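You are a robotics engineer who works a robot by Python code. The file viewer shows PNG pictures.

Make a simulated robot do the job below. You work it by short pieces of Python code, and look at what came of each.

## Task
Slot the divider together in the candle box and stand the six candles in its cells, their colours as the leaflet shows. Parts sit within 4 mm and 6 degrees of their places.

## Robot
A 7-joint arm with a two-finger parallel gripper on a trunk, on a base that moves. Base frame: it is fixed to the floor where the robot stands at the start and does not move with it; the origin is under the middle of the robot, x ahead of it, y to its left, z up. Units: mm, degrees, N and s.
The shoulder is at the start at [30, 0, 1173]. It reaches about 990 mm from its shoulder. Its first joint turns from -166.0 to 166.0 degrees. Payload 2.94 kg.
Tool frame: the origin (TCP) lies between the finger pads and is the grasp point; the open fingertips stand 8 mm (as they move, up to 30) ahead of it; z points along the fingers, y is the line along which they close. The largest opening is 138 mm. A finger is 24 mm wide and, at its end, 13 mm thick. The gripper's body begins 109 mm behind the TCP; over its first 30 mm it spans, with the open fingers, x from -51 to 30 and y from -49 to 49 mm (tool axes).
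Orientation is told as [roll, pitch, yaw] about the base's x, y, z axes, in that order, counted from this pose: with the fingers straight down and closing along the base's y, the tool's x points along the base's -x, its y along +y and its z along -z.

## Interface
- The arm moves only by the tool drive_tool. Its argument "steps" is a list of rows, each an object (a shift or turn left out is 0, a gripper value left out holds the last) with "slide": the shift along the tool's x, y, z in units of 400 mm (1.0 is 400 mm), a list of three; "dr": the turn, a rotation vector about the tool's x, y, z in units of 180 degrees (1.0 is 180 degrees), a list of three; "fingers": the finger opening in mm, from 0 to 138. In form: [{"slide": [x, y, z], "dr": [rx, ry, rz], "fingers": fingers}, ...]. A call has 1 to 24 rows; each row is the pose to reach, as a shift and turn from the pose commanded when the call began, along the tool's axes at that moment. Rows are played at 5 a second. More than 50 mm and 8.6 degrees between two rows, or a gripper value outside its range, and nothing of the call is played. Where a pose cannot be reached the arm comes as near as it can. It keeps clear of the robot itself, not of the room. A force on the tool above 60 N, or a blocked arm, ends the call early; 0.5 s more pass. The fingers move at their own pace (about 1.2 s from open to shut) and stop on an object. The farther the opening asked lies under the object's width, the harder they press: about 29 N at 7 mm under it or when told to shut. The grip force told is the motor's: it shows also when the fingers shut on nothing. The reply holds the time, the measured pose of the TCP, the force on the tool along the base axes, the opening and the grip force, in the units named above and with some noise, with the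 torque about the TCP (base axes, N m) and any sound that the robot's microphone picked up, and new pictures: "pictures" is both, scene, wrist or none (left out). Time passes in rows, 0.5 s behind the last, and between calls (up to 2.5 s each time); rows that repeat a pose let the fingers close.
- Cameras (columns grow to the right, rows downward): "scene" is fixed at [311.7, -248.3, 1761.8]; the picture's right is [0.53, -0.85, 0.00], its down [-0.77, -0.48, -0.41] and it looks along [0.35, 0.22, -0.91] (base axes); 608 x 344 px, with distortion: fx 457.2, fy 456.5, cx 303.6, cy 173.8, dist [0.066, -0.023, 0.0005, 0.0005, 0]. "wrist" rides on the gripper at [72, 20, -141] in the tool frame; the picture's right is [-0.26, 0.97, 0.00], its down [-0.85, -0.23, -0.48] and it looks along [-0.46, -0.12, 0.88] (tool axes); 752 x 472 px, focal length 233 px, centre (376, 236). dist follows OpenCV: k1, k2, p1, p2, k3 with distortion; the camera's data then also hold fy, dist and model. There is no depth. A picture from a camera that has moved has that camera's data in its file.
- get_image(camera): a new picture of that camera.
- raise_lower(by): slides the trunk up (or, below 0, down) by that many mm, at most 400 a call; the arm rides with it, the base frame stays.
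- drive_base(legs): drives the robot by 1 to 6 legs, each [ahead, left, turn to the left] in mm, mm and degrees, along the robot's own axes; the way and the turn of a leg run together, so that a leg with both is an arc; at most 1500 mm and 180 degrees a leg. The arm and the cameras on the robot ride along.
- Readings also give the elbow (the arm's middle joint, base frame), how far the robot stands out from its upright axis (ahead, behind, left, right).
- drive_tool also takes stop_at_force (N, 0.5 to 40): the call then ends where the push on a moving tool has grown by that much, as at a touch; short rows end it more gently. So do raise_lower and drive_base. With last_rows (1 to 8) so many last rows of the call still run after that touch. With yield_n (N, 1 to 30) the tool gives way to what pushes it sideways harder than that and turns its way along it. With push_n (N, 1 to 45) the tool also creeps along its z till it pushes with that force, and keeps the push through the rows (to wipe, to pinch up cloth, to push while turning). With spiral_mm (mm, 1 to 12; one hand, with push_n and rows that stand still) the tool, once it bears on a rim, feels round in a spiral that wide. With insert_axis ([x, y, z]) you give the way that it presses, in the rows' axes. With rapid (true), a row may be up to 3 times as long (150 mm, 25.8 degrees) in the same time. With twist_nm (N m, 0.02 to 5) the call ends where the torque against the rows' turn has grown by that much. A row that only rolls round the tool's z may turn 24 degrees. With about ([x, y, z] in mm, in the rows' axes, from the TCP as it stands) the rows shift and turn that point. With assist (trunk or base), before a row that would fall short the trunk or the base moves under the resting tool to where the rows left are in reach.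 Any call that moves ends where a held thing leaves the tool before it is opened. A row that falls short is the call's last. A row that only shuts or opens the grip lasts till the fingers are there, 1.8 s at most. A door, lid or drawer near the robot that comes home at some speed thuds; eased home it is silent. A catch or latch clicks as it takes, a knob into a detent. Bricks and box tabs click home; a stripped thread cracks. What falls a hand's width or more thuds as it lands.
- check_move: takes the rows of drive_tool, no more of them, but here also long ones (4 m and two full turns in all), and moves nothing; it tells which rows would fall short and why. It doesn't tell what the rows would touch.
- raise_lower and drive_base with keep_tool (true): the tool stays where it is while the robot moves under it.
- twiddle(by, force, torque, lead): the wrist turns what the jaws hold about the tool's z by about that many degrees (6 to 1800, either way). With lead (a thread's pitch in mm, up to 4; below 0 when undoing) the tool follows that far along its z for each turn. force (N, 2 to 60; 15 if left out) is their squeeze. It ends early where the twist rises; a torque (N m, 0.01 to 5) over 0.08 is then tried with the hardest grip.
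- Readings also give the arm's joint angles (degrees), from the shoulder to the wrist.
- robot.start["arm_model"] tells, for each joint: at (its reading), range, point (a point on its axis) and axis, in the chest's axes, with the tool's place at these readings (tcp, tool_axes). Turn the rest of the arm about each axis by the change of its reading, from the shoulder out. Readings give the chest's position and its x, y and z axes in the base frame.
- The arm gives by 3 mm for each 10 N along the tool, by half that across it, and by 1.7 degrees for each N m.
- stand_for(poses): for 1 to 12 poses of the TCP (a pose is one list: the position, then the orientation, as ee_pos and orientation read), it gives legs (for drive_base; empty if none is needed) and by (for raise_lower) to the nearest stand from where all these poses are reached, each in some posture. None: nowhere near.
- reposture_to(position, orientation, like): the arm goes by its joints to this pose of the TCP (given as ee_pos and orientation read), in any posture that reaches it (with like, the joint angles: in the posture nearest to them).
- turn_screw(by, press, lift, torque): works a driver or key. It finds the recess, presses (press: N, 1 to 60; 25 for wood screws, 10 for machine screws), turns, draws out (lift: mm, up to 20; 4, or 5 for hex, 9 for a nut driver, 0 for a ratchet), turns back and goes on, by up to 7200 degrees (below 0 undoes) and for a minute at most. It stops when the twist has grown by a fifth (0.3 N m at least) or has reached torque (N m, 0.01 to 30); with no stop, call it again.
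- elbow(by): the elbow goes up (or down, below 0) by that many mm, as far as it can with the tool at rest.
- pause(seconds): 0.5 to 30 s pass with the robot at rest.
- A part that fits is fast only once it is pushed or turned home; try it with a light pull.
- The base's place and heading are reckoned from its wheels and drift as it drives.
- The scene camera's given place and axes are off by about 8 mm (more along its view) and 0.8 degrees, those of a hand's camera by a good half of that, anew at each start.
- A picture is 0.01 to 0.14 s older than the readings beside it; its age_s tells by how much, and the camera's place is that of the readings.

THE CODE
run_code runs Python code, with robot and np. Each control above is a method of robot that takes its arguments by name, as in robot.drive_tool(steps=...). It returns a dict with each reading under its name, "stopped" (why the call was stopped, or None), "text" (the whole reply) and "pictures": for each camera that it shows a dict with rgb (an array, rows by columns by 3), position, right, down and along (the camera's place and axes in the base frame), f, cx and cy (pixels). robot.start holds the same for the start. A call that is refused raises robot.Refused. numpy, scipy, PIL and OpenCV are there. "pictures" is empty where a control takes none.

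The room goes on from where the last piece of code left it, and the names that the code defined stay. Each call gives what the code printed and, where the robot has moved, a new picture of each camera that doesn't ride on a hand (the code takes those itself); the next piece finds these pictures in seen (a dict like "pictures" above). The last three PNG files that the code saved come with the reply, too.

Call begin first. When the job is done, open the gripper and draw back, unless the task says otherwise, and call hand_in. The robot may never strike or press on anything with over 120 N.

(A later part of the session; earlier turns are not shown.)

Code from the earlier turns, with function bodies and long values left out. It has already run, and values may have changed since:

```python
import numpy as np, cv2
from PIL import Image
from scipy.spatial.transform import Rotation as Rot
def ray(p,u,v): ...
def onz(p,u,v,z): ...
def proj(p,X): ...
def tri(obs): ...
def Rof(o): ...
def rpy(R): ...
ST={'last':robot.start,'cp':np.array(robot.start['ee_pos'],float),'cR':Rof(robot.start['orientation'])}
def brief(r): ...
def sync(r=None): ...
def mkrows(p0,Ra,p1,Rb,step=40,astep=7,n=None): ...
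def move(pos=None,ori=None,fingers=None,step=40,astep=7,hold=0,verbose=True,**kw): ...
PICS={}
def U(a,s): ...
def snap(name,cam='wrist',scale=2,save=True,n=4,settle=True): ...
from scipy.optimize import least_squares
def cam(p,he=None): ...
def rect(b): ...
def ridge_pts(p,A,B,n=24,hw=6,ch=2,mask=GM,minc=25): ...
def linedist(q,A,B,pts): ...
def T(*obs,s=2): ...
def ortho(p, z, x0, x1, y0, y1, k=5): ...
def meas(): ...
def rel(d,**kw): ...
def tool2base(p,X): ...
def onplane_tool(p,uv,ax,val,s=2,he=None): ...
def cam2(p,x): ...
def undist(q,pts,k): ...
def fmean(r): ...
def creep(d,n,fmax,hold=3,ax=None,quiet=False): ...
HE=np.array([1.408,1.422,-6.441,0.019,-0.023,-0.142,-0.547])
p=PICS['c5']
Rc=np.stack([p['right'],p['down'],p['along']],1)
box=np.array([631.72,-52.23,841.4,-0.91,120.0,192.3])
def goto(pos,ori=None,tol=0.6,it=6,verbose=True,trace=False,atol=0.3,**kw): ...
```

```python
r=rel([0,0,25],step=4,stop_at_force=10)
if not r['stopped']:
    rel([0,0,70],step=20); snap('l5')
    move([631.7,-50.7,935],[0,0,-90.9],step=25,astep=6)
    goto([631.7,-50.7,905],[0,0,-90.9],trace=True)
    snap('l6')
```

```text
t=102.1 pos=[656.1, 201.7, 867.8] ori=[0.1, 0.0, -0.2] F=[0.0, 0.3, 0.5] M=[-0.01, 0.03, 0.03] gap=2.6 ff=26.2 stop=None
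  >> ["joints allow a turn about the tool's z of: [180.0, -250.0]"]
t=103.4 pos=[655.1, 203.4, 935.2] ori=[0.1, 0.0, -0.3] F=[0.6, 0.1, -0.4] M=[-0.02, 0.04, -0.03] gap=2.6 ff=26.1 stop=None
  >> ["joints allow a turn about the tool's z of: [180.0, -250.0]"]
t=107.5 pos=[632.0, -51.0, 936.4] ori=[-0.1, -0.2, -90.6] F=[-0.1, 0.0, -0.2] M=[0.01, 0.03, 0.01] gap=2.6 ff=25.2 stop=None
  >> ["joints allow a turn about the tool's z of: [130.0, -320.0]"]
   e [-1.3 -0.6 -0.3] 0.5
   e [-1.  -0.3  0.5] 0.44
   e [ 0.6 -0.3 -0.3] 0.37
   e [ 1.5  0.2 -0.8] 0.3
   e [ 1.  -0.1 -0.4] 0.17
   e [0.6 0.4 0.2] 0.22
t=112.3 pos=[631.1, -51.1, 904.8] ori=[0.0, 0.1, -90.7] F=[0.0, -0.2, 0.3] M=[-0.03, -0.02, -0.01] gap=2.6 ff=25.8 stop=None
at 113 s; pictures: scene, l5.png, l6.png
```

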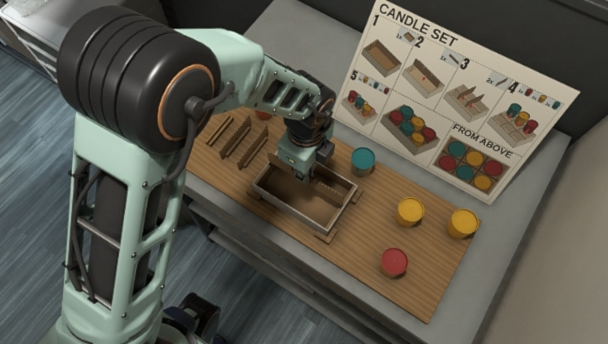

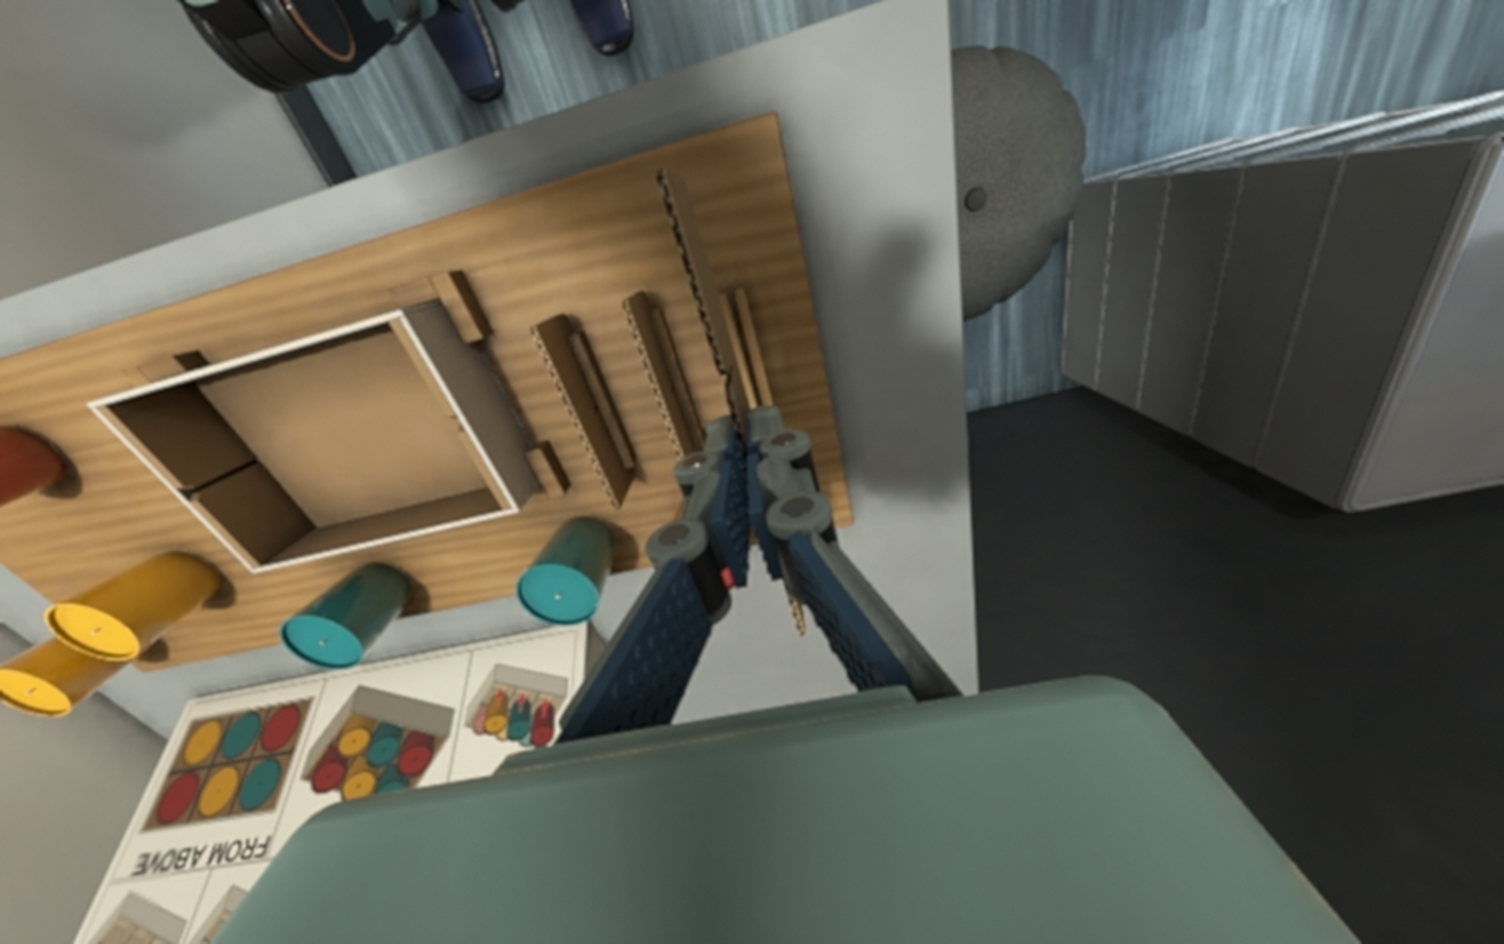

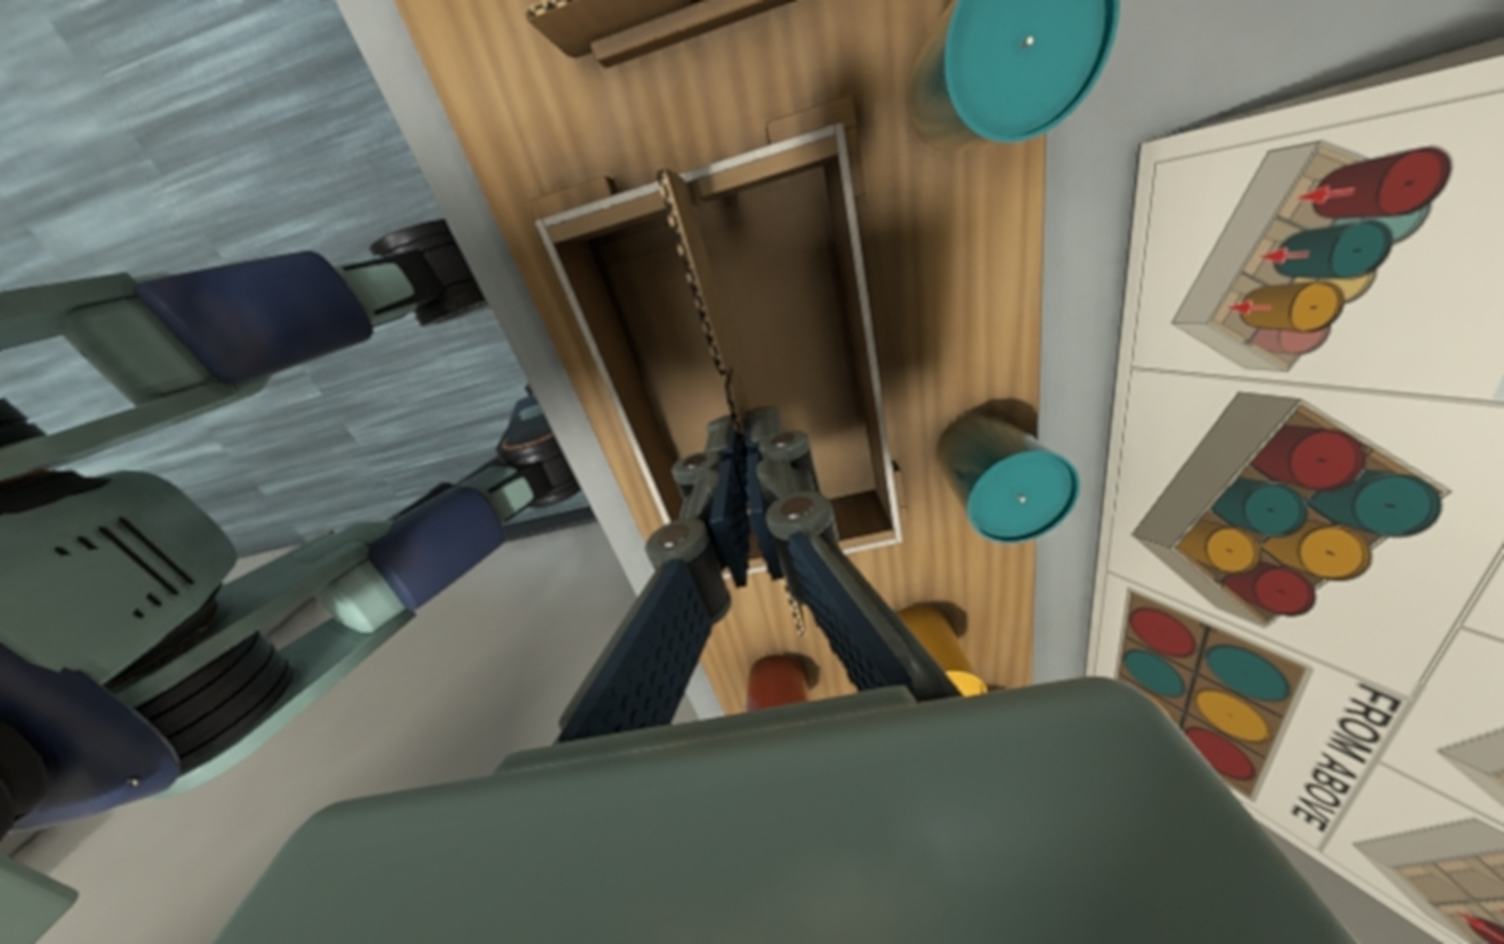

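```python
def gmask(polys):
    m=np.zeros((472,752),np.uint8)
    for poly in polys: cv2.fillPoly(m,[(np.array(poly)/2).astype(np.int32)],1)
    return m
BODY=[(200,944),(300,800),(490,745),(900,675),(1150,675),(1380,944)]
GM0=gmask([BODY,[(540,745),(630,540),(665,450),(700,405),(785,395),(820,440),(850,530),(980,700)]])
def fitbox(p,mask,freez=False,pr=True):
    b=box.copy(); q=cam(p)
    for it in range(2):
        Rr=rect(b); ob=[(k,ridge_pts(p,Rr[k],Rr[(k+1)%4],n=40,hw=6,mask=mask,minc=18)) for k in range(4)]
        def mk(x): return np.array([x[0],x[1],x[3] if freez else box[2],x[2],box[4],box[5]])
        def res(x):
            Rr=rect(mk(x)); return np.concatenate([linedist(q,Rr[k],Rr[(k+1)%4],pts) for k,pts in ob if len(pts)]+[[(x[3]-box[2])*.01]])
        s=least_squares(res,[b[0],b[1],b[3],b[2]],loss='soft_l1',f_scale=.4); b=mk(s.x)
    if pr: print('box',b[:4],[len(o[1]) for o in ob],'res',np.median(abs(s.fun)).round(2))
    return b
def crop(p,u0,v0,u1,v1,k=8,pts=None,gain=1.0):
    # u,v in the 2x picture's pixels
    u0,v0,u1,v1=[int(a//2) for a in(u0,v0,u1,v1)]
    im=np.clip(p['img'][v0:v1,u0:u1]*gain,0,255).astype(np.uint8); im=cv2.resize(im,None,fx=k,fy=k,interpolation=cv2.INTER_CUBIC)
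    if pts is not None:
        for u,v in pts: cv2.drawMarker(im,(int(round((u-u0+.5)*k-.5)),int(round((v-v0+.5)*k-.5))),(0,255,0),cv2.MARKER_CROSS,7,1)
    return im
p=PICS['l6']; b=fitbox(p,GM0); fitbox(p,GM0,True)
print(onplane_tool(p,(662,171),2,6.8),onplane_tool(p,(802,636),2,6.8))
pts=proj(cam(p),tool2base(p,[[90.3,y,z] for y in(-1.5,1.5) for z in(6.8,52)]+[[-93.3,y,6.8] for y in(-1.5,1.5)]))
p5=PICS['l5']
Image.fromarray(np.hstack([crop(p,620,140,760,280,pts=pts,gain=1.4),crop(p5,620,140,760,280,pts=pts,gain=1.4),crop(p,730,520,870,660,pts=pts)])).save('o.png')
```

```text
box [632.08 -53.21 841.4   -0.84] [37, 35, 4, 26] res 0.18
box [632.07 -53.13 840.52  -0.81] [37, 35, 4, 26] res 0.04
[91.08  2.09  6.8 ] [-94.54   1.47   6.8 ]
at 113 s; pictures: o.png
```

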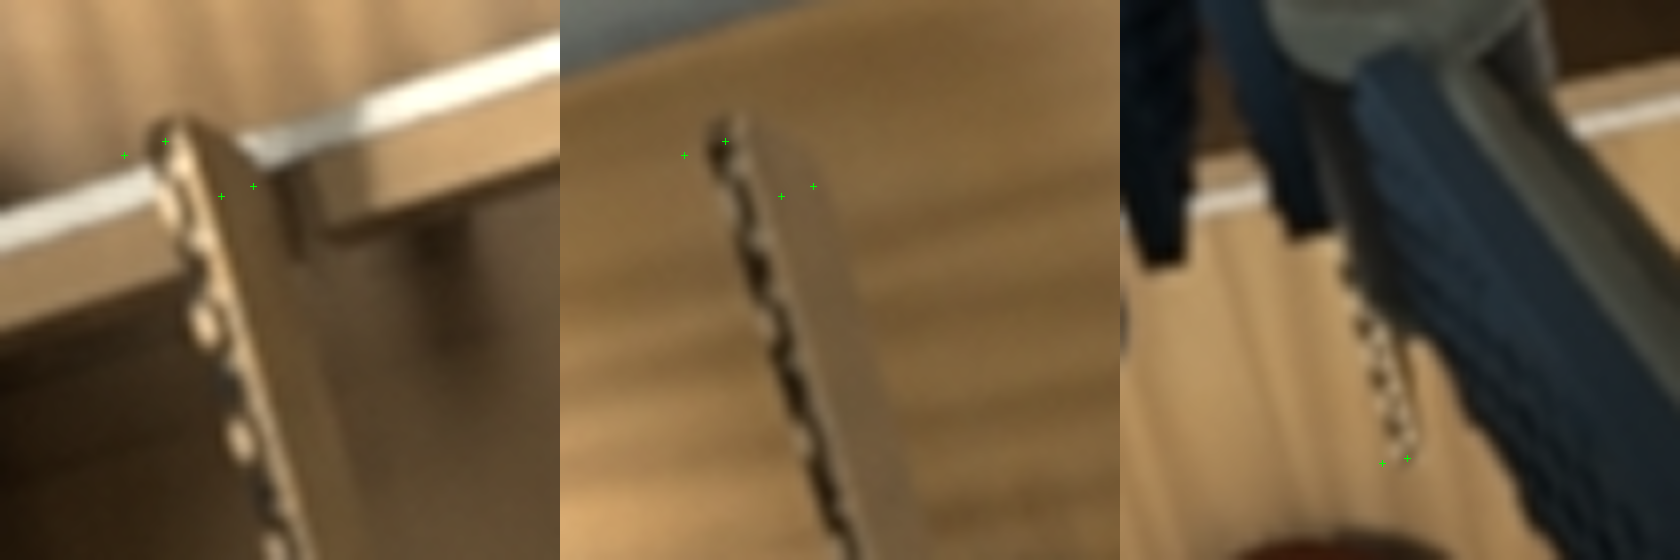

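```python
goto([630.8,-52.2,897],[0,0,-90.7],trace=True,tol=0.7)
r=creep([0,0,-2],9,3)
snap('l7')
```

```text
e [-1.4  0.7  0.4] 0.14
   e [-1.1  0.7 -0.1] 0.1
   e [ 0.3 -0.3  0.9] 0.1
   e [-0.7  1.3 -0.1] 0.14
   e [ 0.6 -1.4  0.4] 0.1
   e [-0.6  0.  -0.6] 0.54
t=117.7 pos=[631.0, -51.3, 894.8] ori=[0.0, 0.1, -90.7] F=[0.1, -1.1, 0.1] M=[-0.01, 0.0, -0.01] gap=2.6 ff=25.7 stop=None
[631.5, -53.6, 894.4] [0.0, 0.1, -90.7] [ 0.19 -0.1   0.01] [-0.01, -0.01, 0.0] 2.6  
[630.7, -53.4, 893.2] [0.0, 0.1, -90.7] [-0.12 -0.05  0.13] [0.02, -0.03, 0.0] 2.6  
[631.1, -52.6, 891.8] [0.0, 0.1, -90.7] [ 0.07  0.08 -0.18] [0.02, 0.03, -0.01] 2.6  
[631.4, -51.8, 889.5] [0.0, 0.1, -90.7] [ 0.14  0.36 -0.2 ] [0.02, 0.0, -0.01] 2.6  
[630.0, -53.3, 887.9] [0.1, 0.2, -90.8] [ 0.47 -0.17  0.46] [0.03, -0.01, -0.08] 2.6  
[631.1, -52.5, 885.5] [0.0, 0.1, -90.8] [ 0.73 -0.02  0.2 ] [0.01, -0.04, -0.01] 2.6  
[631.5, -52.9, 881.7] [0.0, 0.1, -90.7] [ 0.04 -0.39  0.05] [0.0, -0.03, 0.0] 2.6  
[631.8, -51.3, 879.2] [0.0, 0.1, -90.7] [0.18 0.24 0.19] [0.02, 0.02, 0.0] 2.6  
[630.9, -51.5, 878.2] [0.0, 0.1, -90.7] [ 0.23 -0.11 -0.13] [-0.03, -0.02, 0.01] 2.6
at 126 s; pictures: scene, l7.png
```

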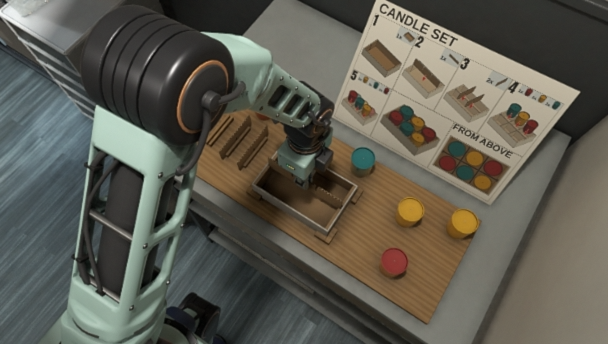

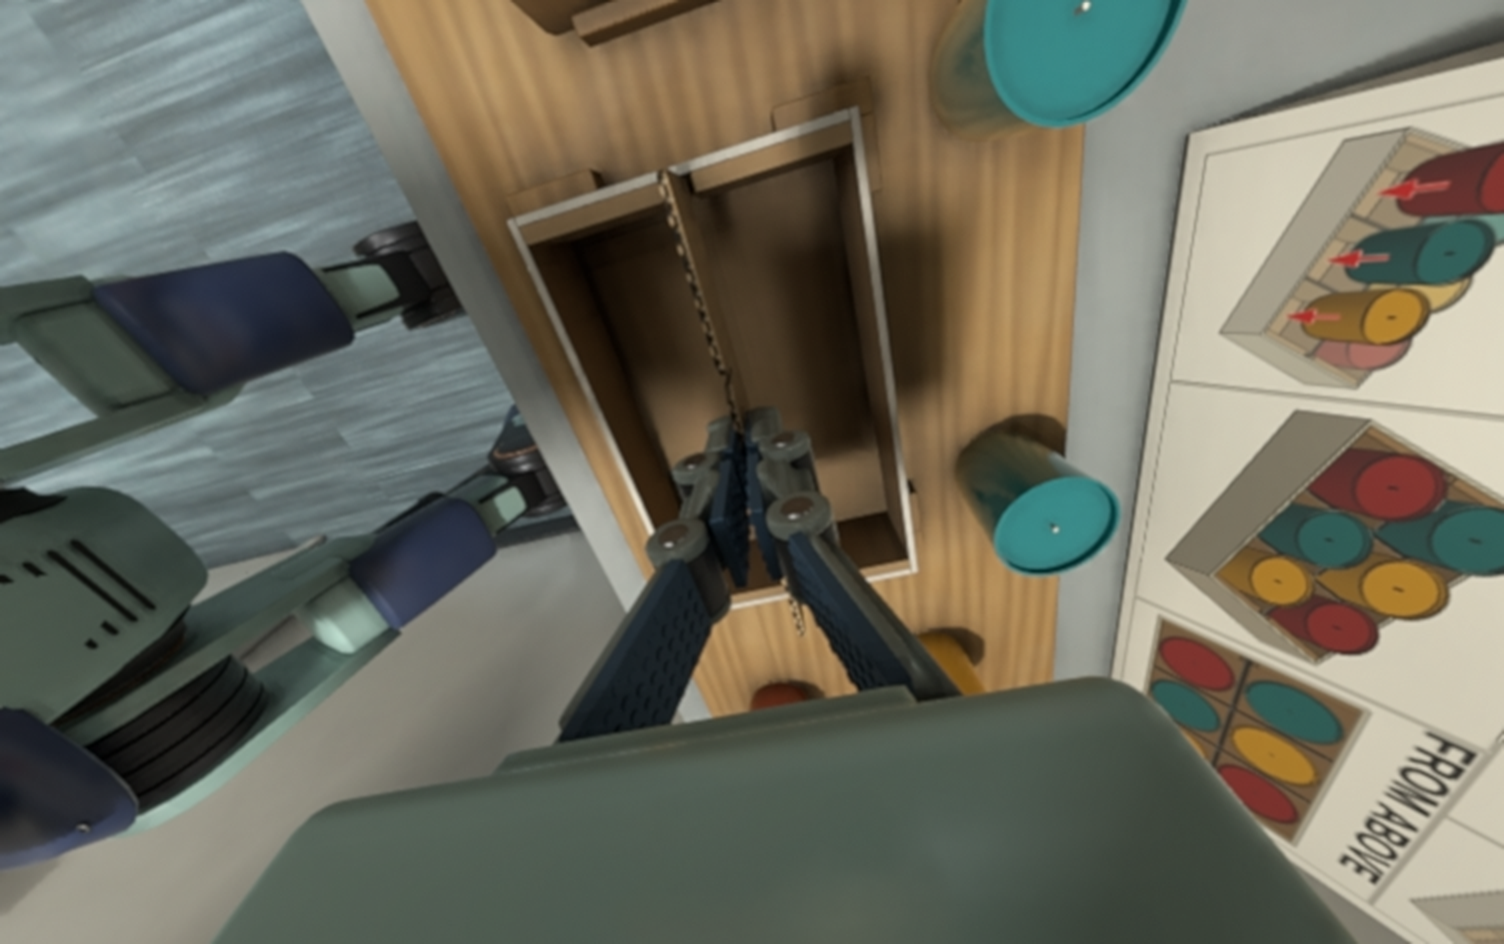

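```python
r=creep([0,0,-4],6,4)
if np.linalg.norm(fmean(r))<4: r=creep([0,0,-1.5],10,6)
snap('l8')
```

```text
[630.2, -50.3, 874.0] [0.0, 0.1, -90.7] [ 0.13 -0.02  0.17] [-0.01, -0.01, 0.0] 2.6  
[631.5, -52.5, 871.6] [0.0, 0.1, -90.7] [ 0.22 -0.11 -0.46] [-0.01, 0.01, 0.02] 2.6  
[632.2, -51.3, 866.5] [0.0, 0.1, -90.7] [-0.05  0.37 -0.25] [0.01, 0.0, 0.01] 2.6  
[631.6, -53.3, 863.0] [0.0, 0.1, -90.7] [-0.27  0.16 -0.16] [0.03, 0.0, 0.0] 2.6  
[630.5, -52.4, 859.8] [0.0, 0.1, -90.7] [ 0.21  0.04 -0.21] [-0.02, 0.05, -0.01] 2.6  
[630.4, -52.2, 855.2] [0.2, 0.2, -90.9] [ 0.59 -0.01  0.28] [0.01, 0.0, -0.04] 2.6  
[631.3, -52.3, 852.5] [0.1, 0.1, -90.9] [ 0.81 -0.12 -0.25] [-0.01, 0.02, -0.06] 2.6  
[630.1, -51.5, 852.3] [0.2, 0.2, -90.9] [ 1.42 -0.26  0.27] [0.02, -0.05, -0.06] 2.6  
[630.0, -50.4, 850.2] [0.1, 0.3, -90.9] [1.01 0.11 0.09] [0.01, -0.03, -0.08] 2.6  
[630.2, -50.7, 849.8] [0.0, 0.3, -90.9] [ 0.6  -0.29 -0.31] [0.06, 0.02, -0.06] 2.6  
[630.3, -52.2, 847.2] [0.0, 0.2, -90.9] [0.25 0.09 0.19] [-0.02, -0.02, -0.04] 2.6  
[631.3, -51.4, 846.3] [0.0, 0.1, -90.9] [0.18 0.02 0.23] [-0.03, -0.02, 0.0] 2.6  
[631.3, -51.3, 846.0] [0.0, 0.1, -90.9] [-0.33  0.24  5.03] [-0.14, 0.02, -0.04] 2.6  
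[631.3, -51.3, 846.0] [0.1, 0.1, -90.9] [-0.99  0.4   7.82] [-0.12, 0.01, -0.05] 2.6
at 139 s; pictures: scene, l8.png
```

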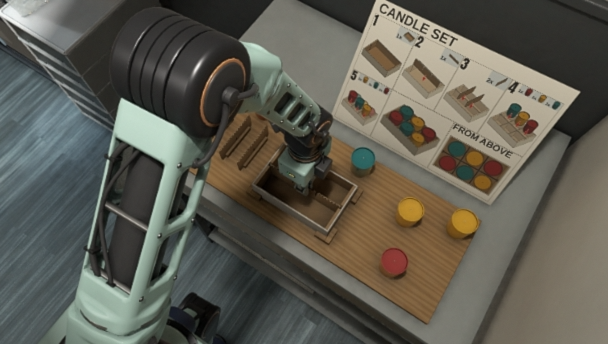

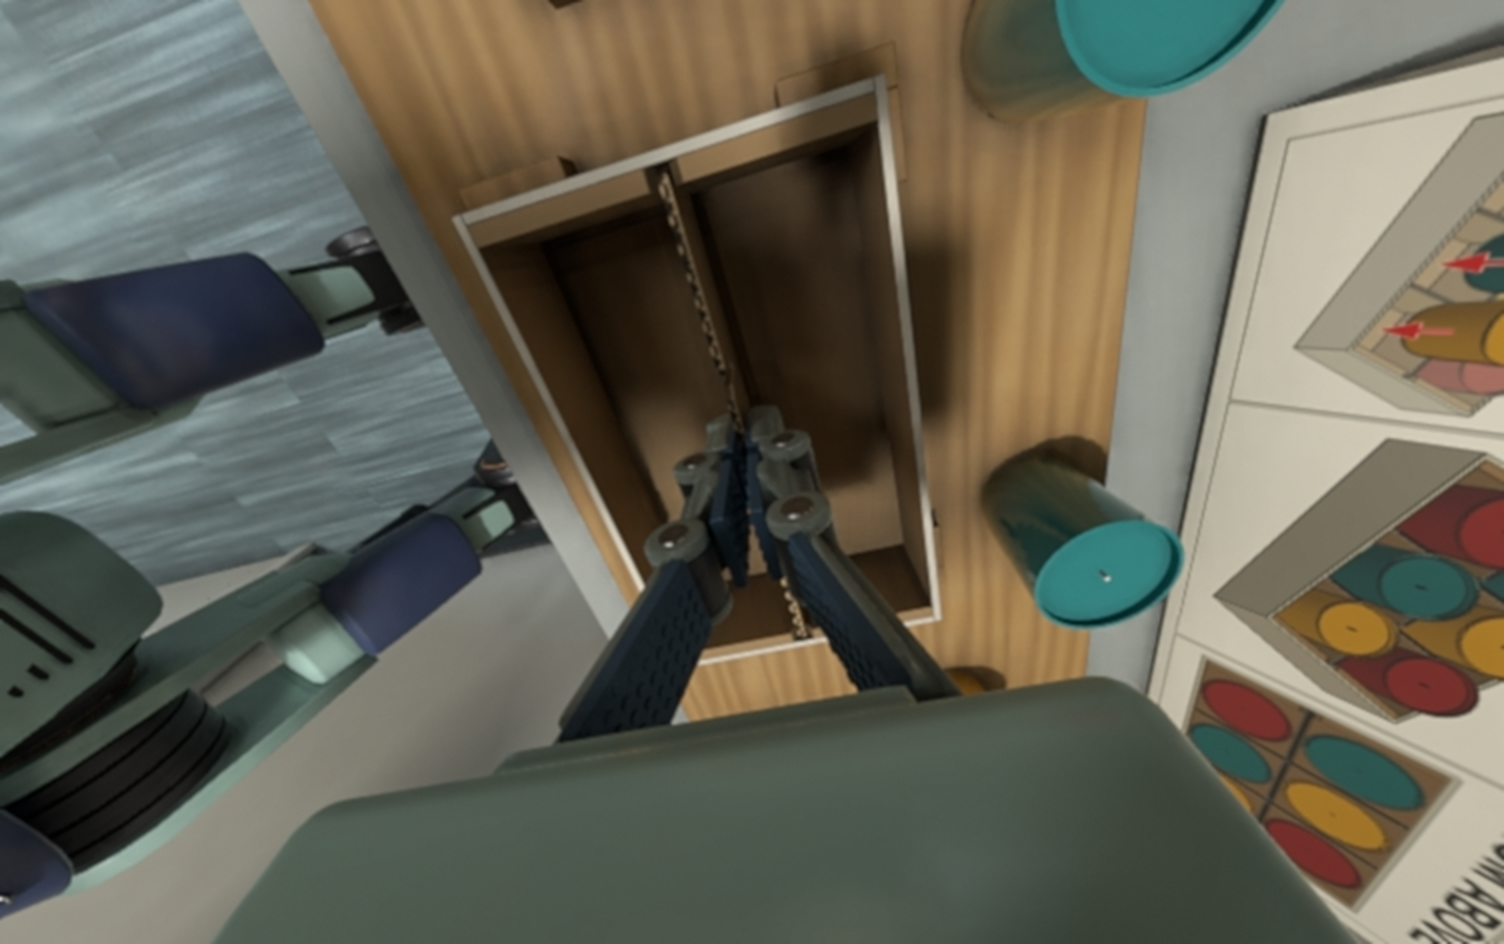

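```python
rel([0,0,2],hold=1,verbose=False)
move(fingers=20,hold=4)
rel([0,0,60],step=10); snap('m0',save=False)
move([660,-20,910],[0,0,-0.8],verbose=False); snap('m1')
move([655,103,885],[0,0,-0.8],verbose=False); snap('m2')
GM20=gmask([BODY,[(530,745),(615,540),(650,450),(690,405),(800,390),(845,440),(875,530),(990,700)]])
for n in('m0','m1','m2'): fitbox(PICS[n],GM20)
a=np.hstack([ortho(PICS[n],837.5,585,725,85,170,4) for n in ('a2','c8','c3','m1','m2')])
b=np.hstack([ortho(PICS[n],839.5,615,650,-155,50,4) for n in ('m0','m1')])
b=np.pad(b,((0,0),(0,a.shape[1]-b.shape[1]),(0,0)))
Image.fromarray(np.vstack([a,b])).save('o.png')
```

```text
t=141.3 pos=[630.5, -52.0, 843.8] ori=[0.1, 0.1, -90.9] F=[0.8, -0.7, 0.9] M=[0.0, 0.0, 0.03] gap=20.1 ff=0.0 stop=None
  >> ['mean force: [-0.14, -0.23, 0.62]', "joints allow a turn about the tool's z of: [130.0, -320.0]"]
t=143.2 pos=[629.9, -49.9, 905.7] ori=[0.0, 0.1, -90.9] F=[-0.4, -0.1, -0.4] M=[0.0, -0.03, -0.01] gap=20.1 ff=0.1 stop=None
  >> ["joints allow a turn about the tool's z of: [130.0, -320.0]"]
box [630.56 -54.15 841.4   -0.85] [40, 35, 1, 24] res 0.06
box [631.11 -52.38 841.4   -0.86] [40, 13, 40, 40] res 0.08
box [630.76 -52.44 841.4   -0.9 ] [35, 39, 40, 40] res 0.31
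at 149 s; pictures: scene, m1.png, m2.png, o.png
```

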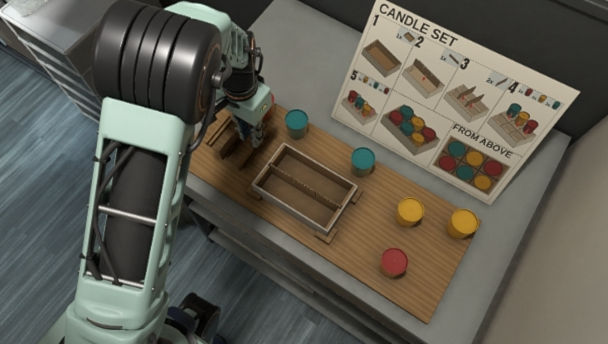

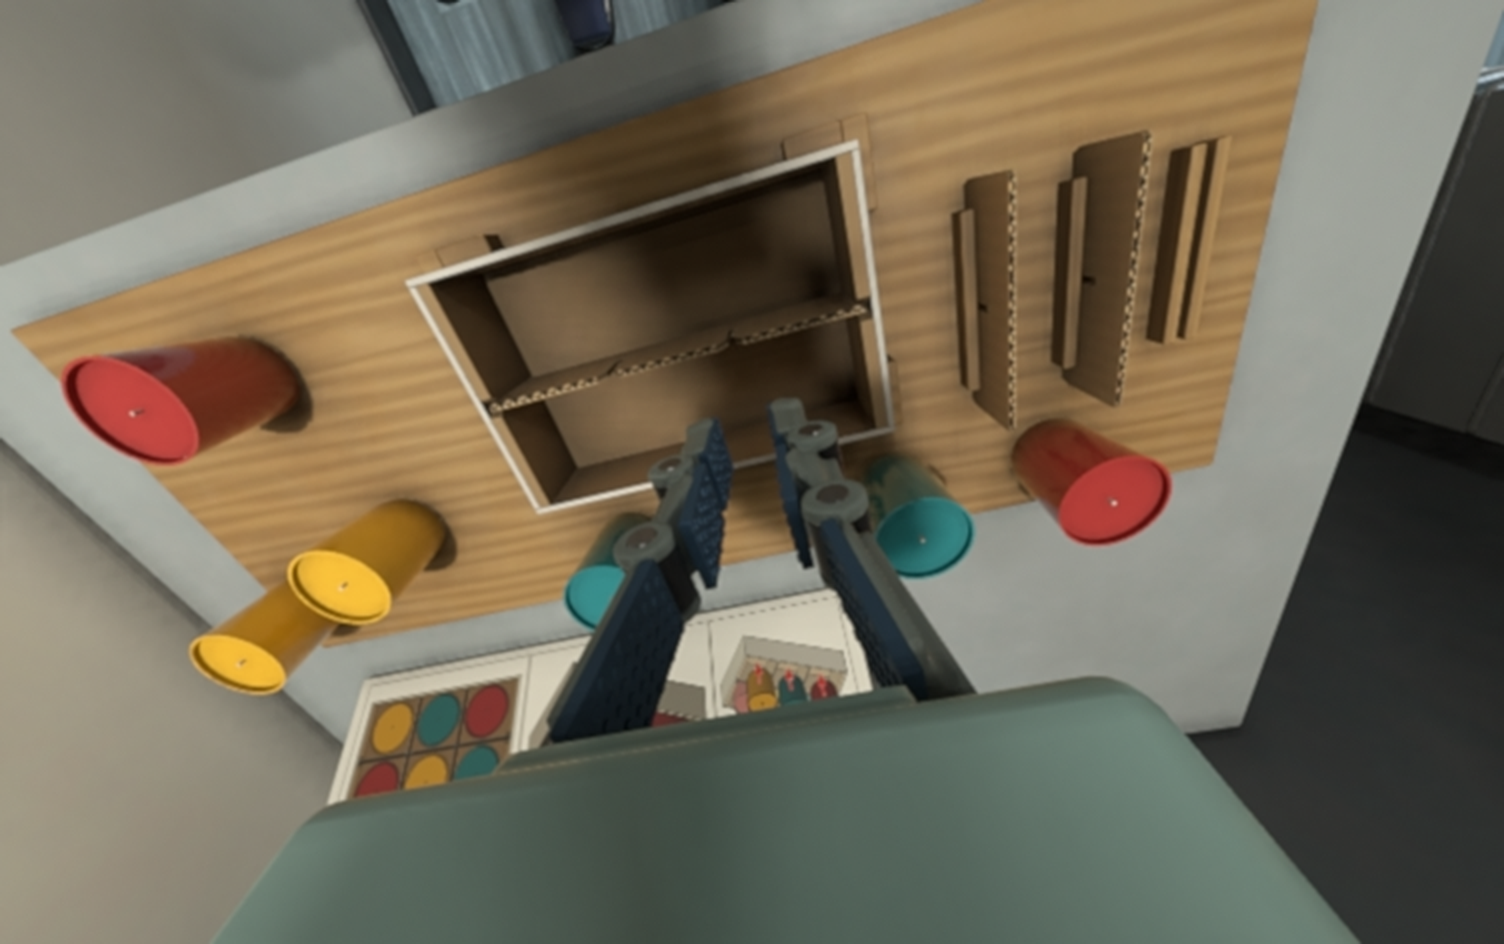

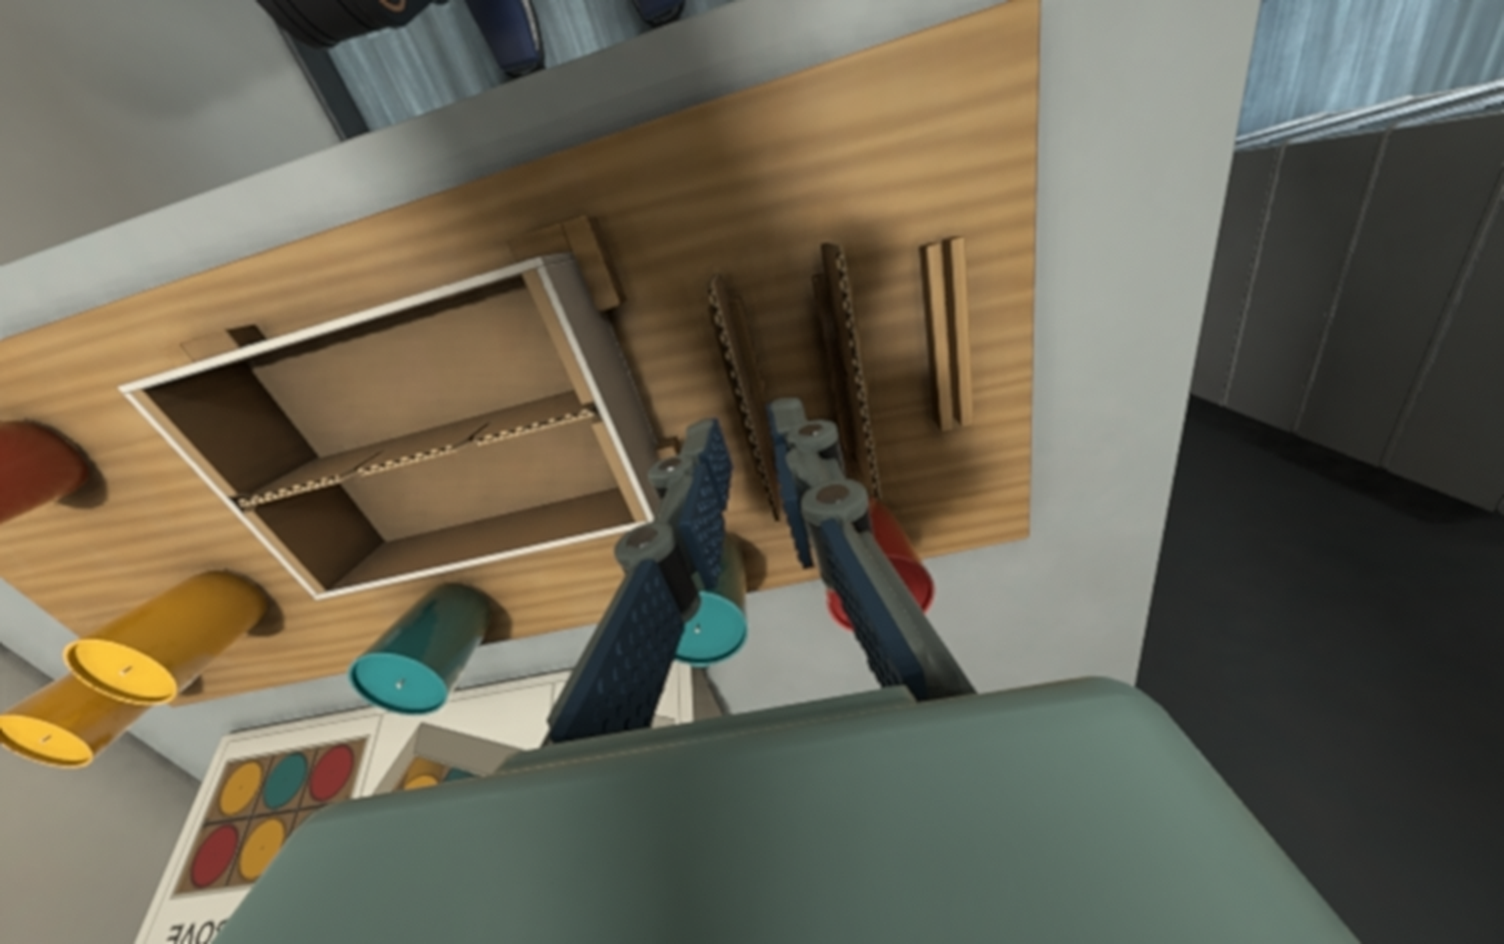

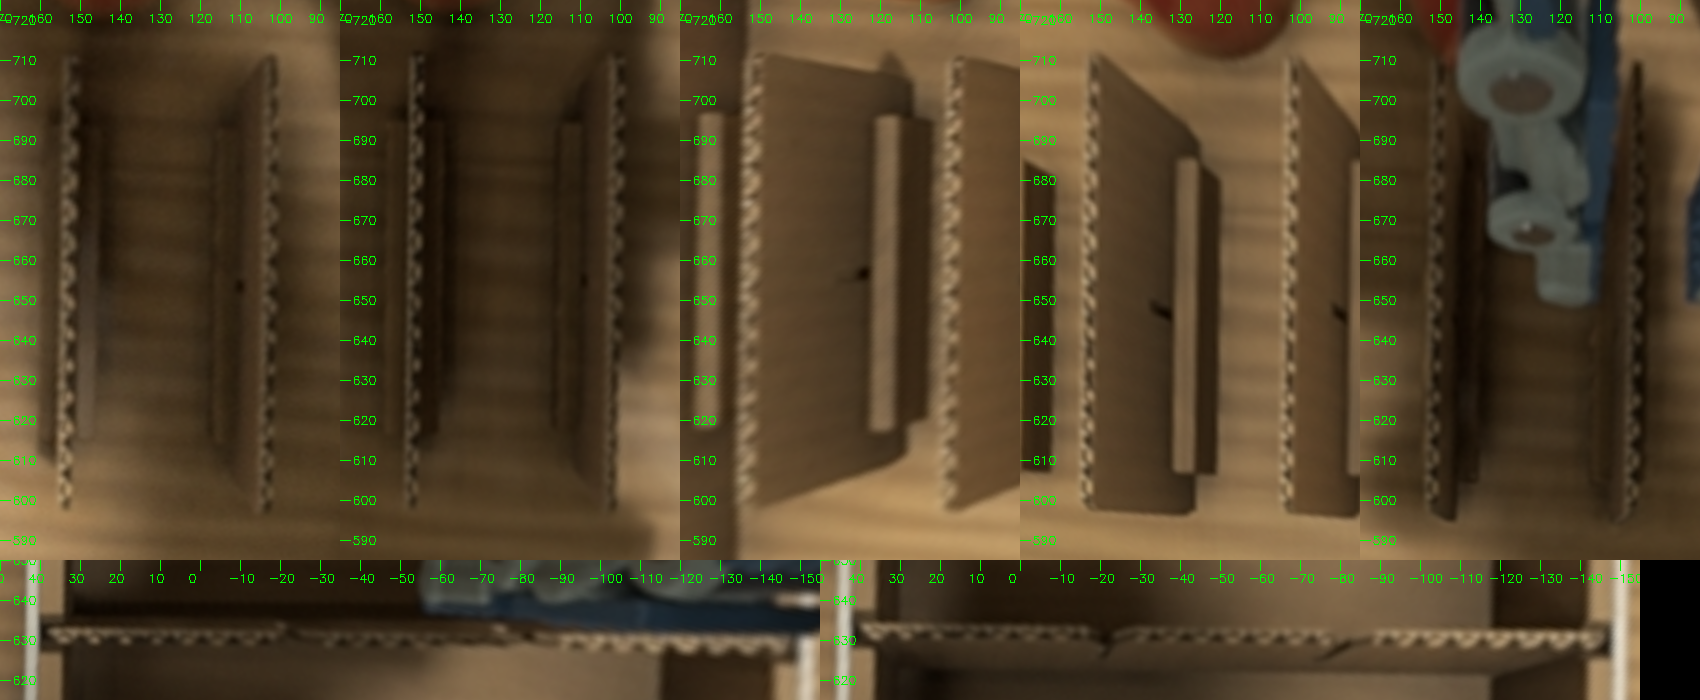

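```python
def pick_strip(x,y,tag):
    goto([x,y,880],[0,0,-0.85],fingers=20,tol=1.0,it=3)
    snap(tag+'a',save=False)
    r=rel([0,0,-35],step=5,stop_at_force=4,verbose=False)
    if r['stopped']: print(r['stopped']); return
    goto([x,y,844],[0,0,-0.85],tol=1.0,it=3)
    r=move(fingers=0,hold=5)
    snap(tag+'b',save=False)
    r=rel([0,0,25],step=4,stop_at_force=10)
    if r['stopped']: return
    rel([0,0,60],step=20,verbose=False); snap(tag+'c',save=False)
pick_strip(679,102.2,'s1')
move([656.5,-83.3,930],[0,0,-0.85],step=25,verbose=False)
goto([656.5,-83.3,903],[0,0,-0.85],tol=1,it=3); p=snap('s1d'); b=fitbox(p,GM0)
print(PICS['s1b']['tcp'])
Image.fromarray(np.hstack([crop(PICS[n],580,120,900,660,4,gain=1.3) for n in('s1b','s1c','s1d')])).save('o.png')
```

```text
t=150.9 pos=[678.6, 102.6, 880.0] ori=[-0.1, 0.1, -1.1] F=[0.5, 0.5, 0.6] M=[-0.02, 0.02, -0.02] gap=20.1 ff=0.0 stop=None
t=154.4 pos=[678.6, 102.4, 844.0] ori=[0.1, -0.1, -0.7] F=[0.8, -0.2, 0.0] M=[-0.03, 0.01, 0.0] gap=20.1 ff=0.0 stop=None
t=156.6 pos=[678.6, 102.3, 844.0] ori=[0.0, -0.2, -0.8] F=[-0.8, 0.2, -0.3] M=[0.02, 0.01, 0.01] gap=2.9 ff=25.5 stop=None
  >> ['mean force: [-0.08, 0.04, 0.07]', "joints allow a turn about the tool's z of: [200.0, -240.0]"]
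t=158.9 pos=[678.1, 103.3, 868.7] ori=[0.1, -0.1, -0.7] F=[0.8, 0.1, 0.5] M=[0.01, -0.04, 0.0] gap=2.9 ff=25.8 stop=None
  >> ["joints allow a turn about the tool's z of: [200.0, -240.0]"]
t=165.4 pos=[656.3, -83.8, 902.5] ori=[-0.1, 0.1, -0.8] F=[-0.8, -1.3, -0.6] M=[-0.01, -0.01, -0.04] gap=2.9 ff=26.0 stop=None
box [630.31 -53.68 841.4   -0.79] [40, 20, 40, 40] res 0.49
[678.6 102.3 844.1]
at 166 s; pictures: scene, s1d.png, o.png
```

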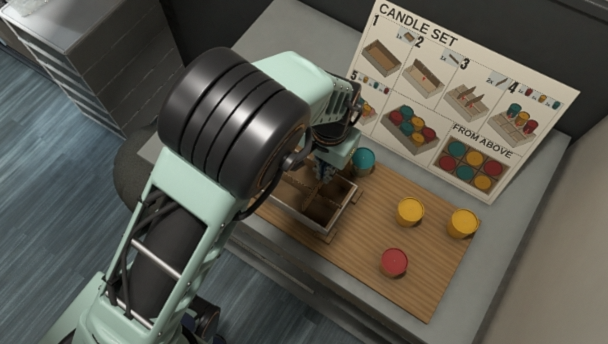

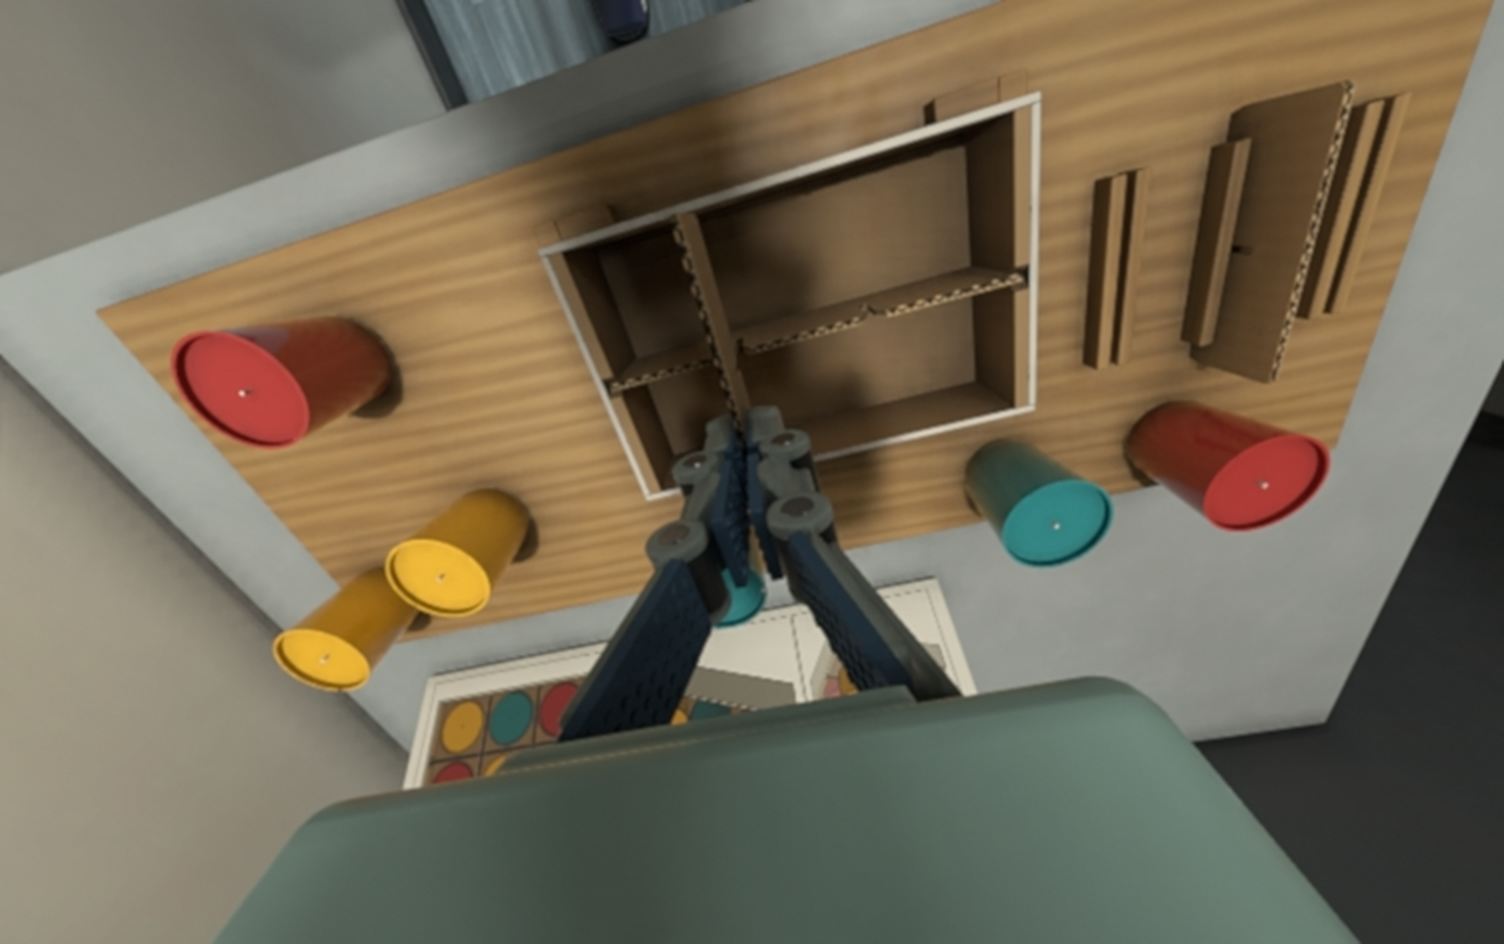

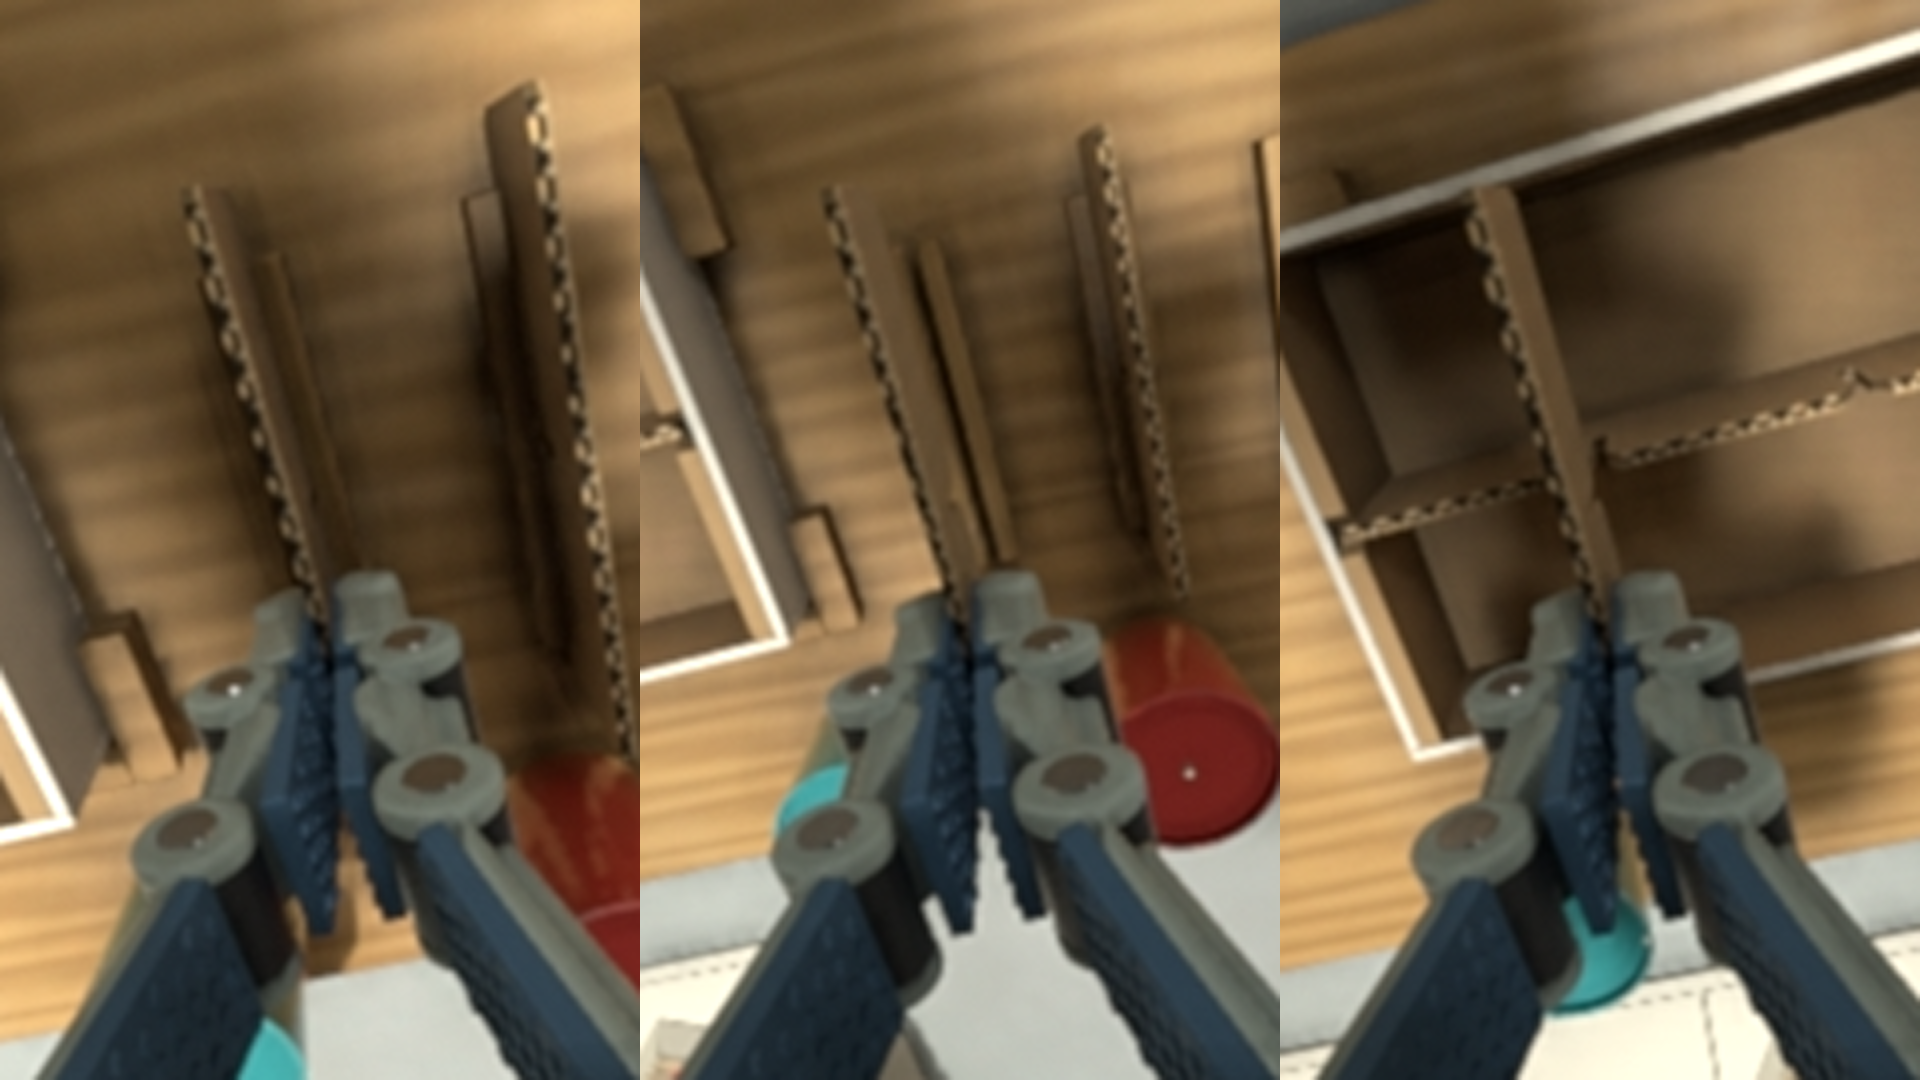

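```python
p=PICS['s1d']; b=fitbox(p,GM0,True)
print('near top end',onplane_tool(p,(674.5,215.5),2,6.8),' mid top',onplane_tool(p,(735,415),2,6.8))
zz=b[2]-2
print('long strip ends',onz(cam(p),*U((611,387),2),zz),onz(cam(p),*U((1023,278),2),zz))
Image.fromarray(np.vstack([ortho(p,zz,615,650,-155,50,8),ortho(p,zz,560,600,-155,50,8),ortho(p,p['tcp'][2]-6.8,560,660,-155,50,8)])).save('o.png')
```

```text
box [630.29 -53.46 840.28  -0.83] [40, 20, 40, 40] res 0.09
near top end [81.85 -1.69  6.8 ]  mid top [18.84 -1.76  6.8 ]
long strip ends [ 629.06 -145.58  838.28] [632.42  39.53 838.28]
at 166 s; pictures: o.png
```

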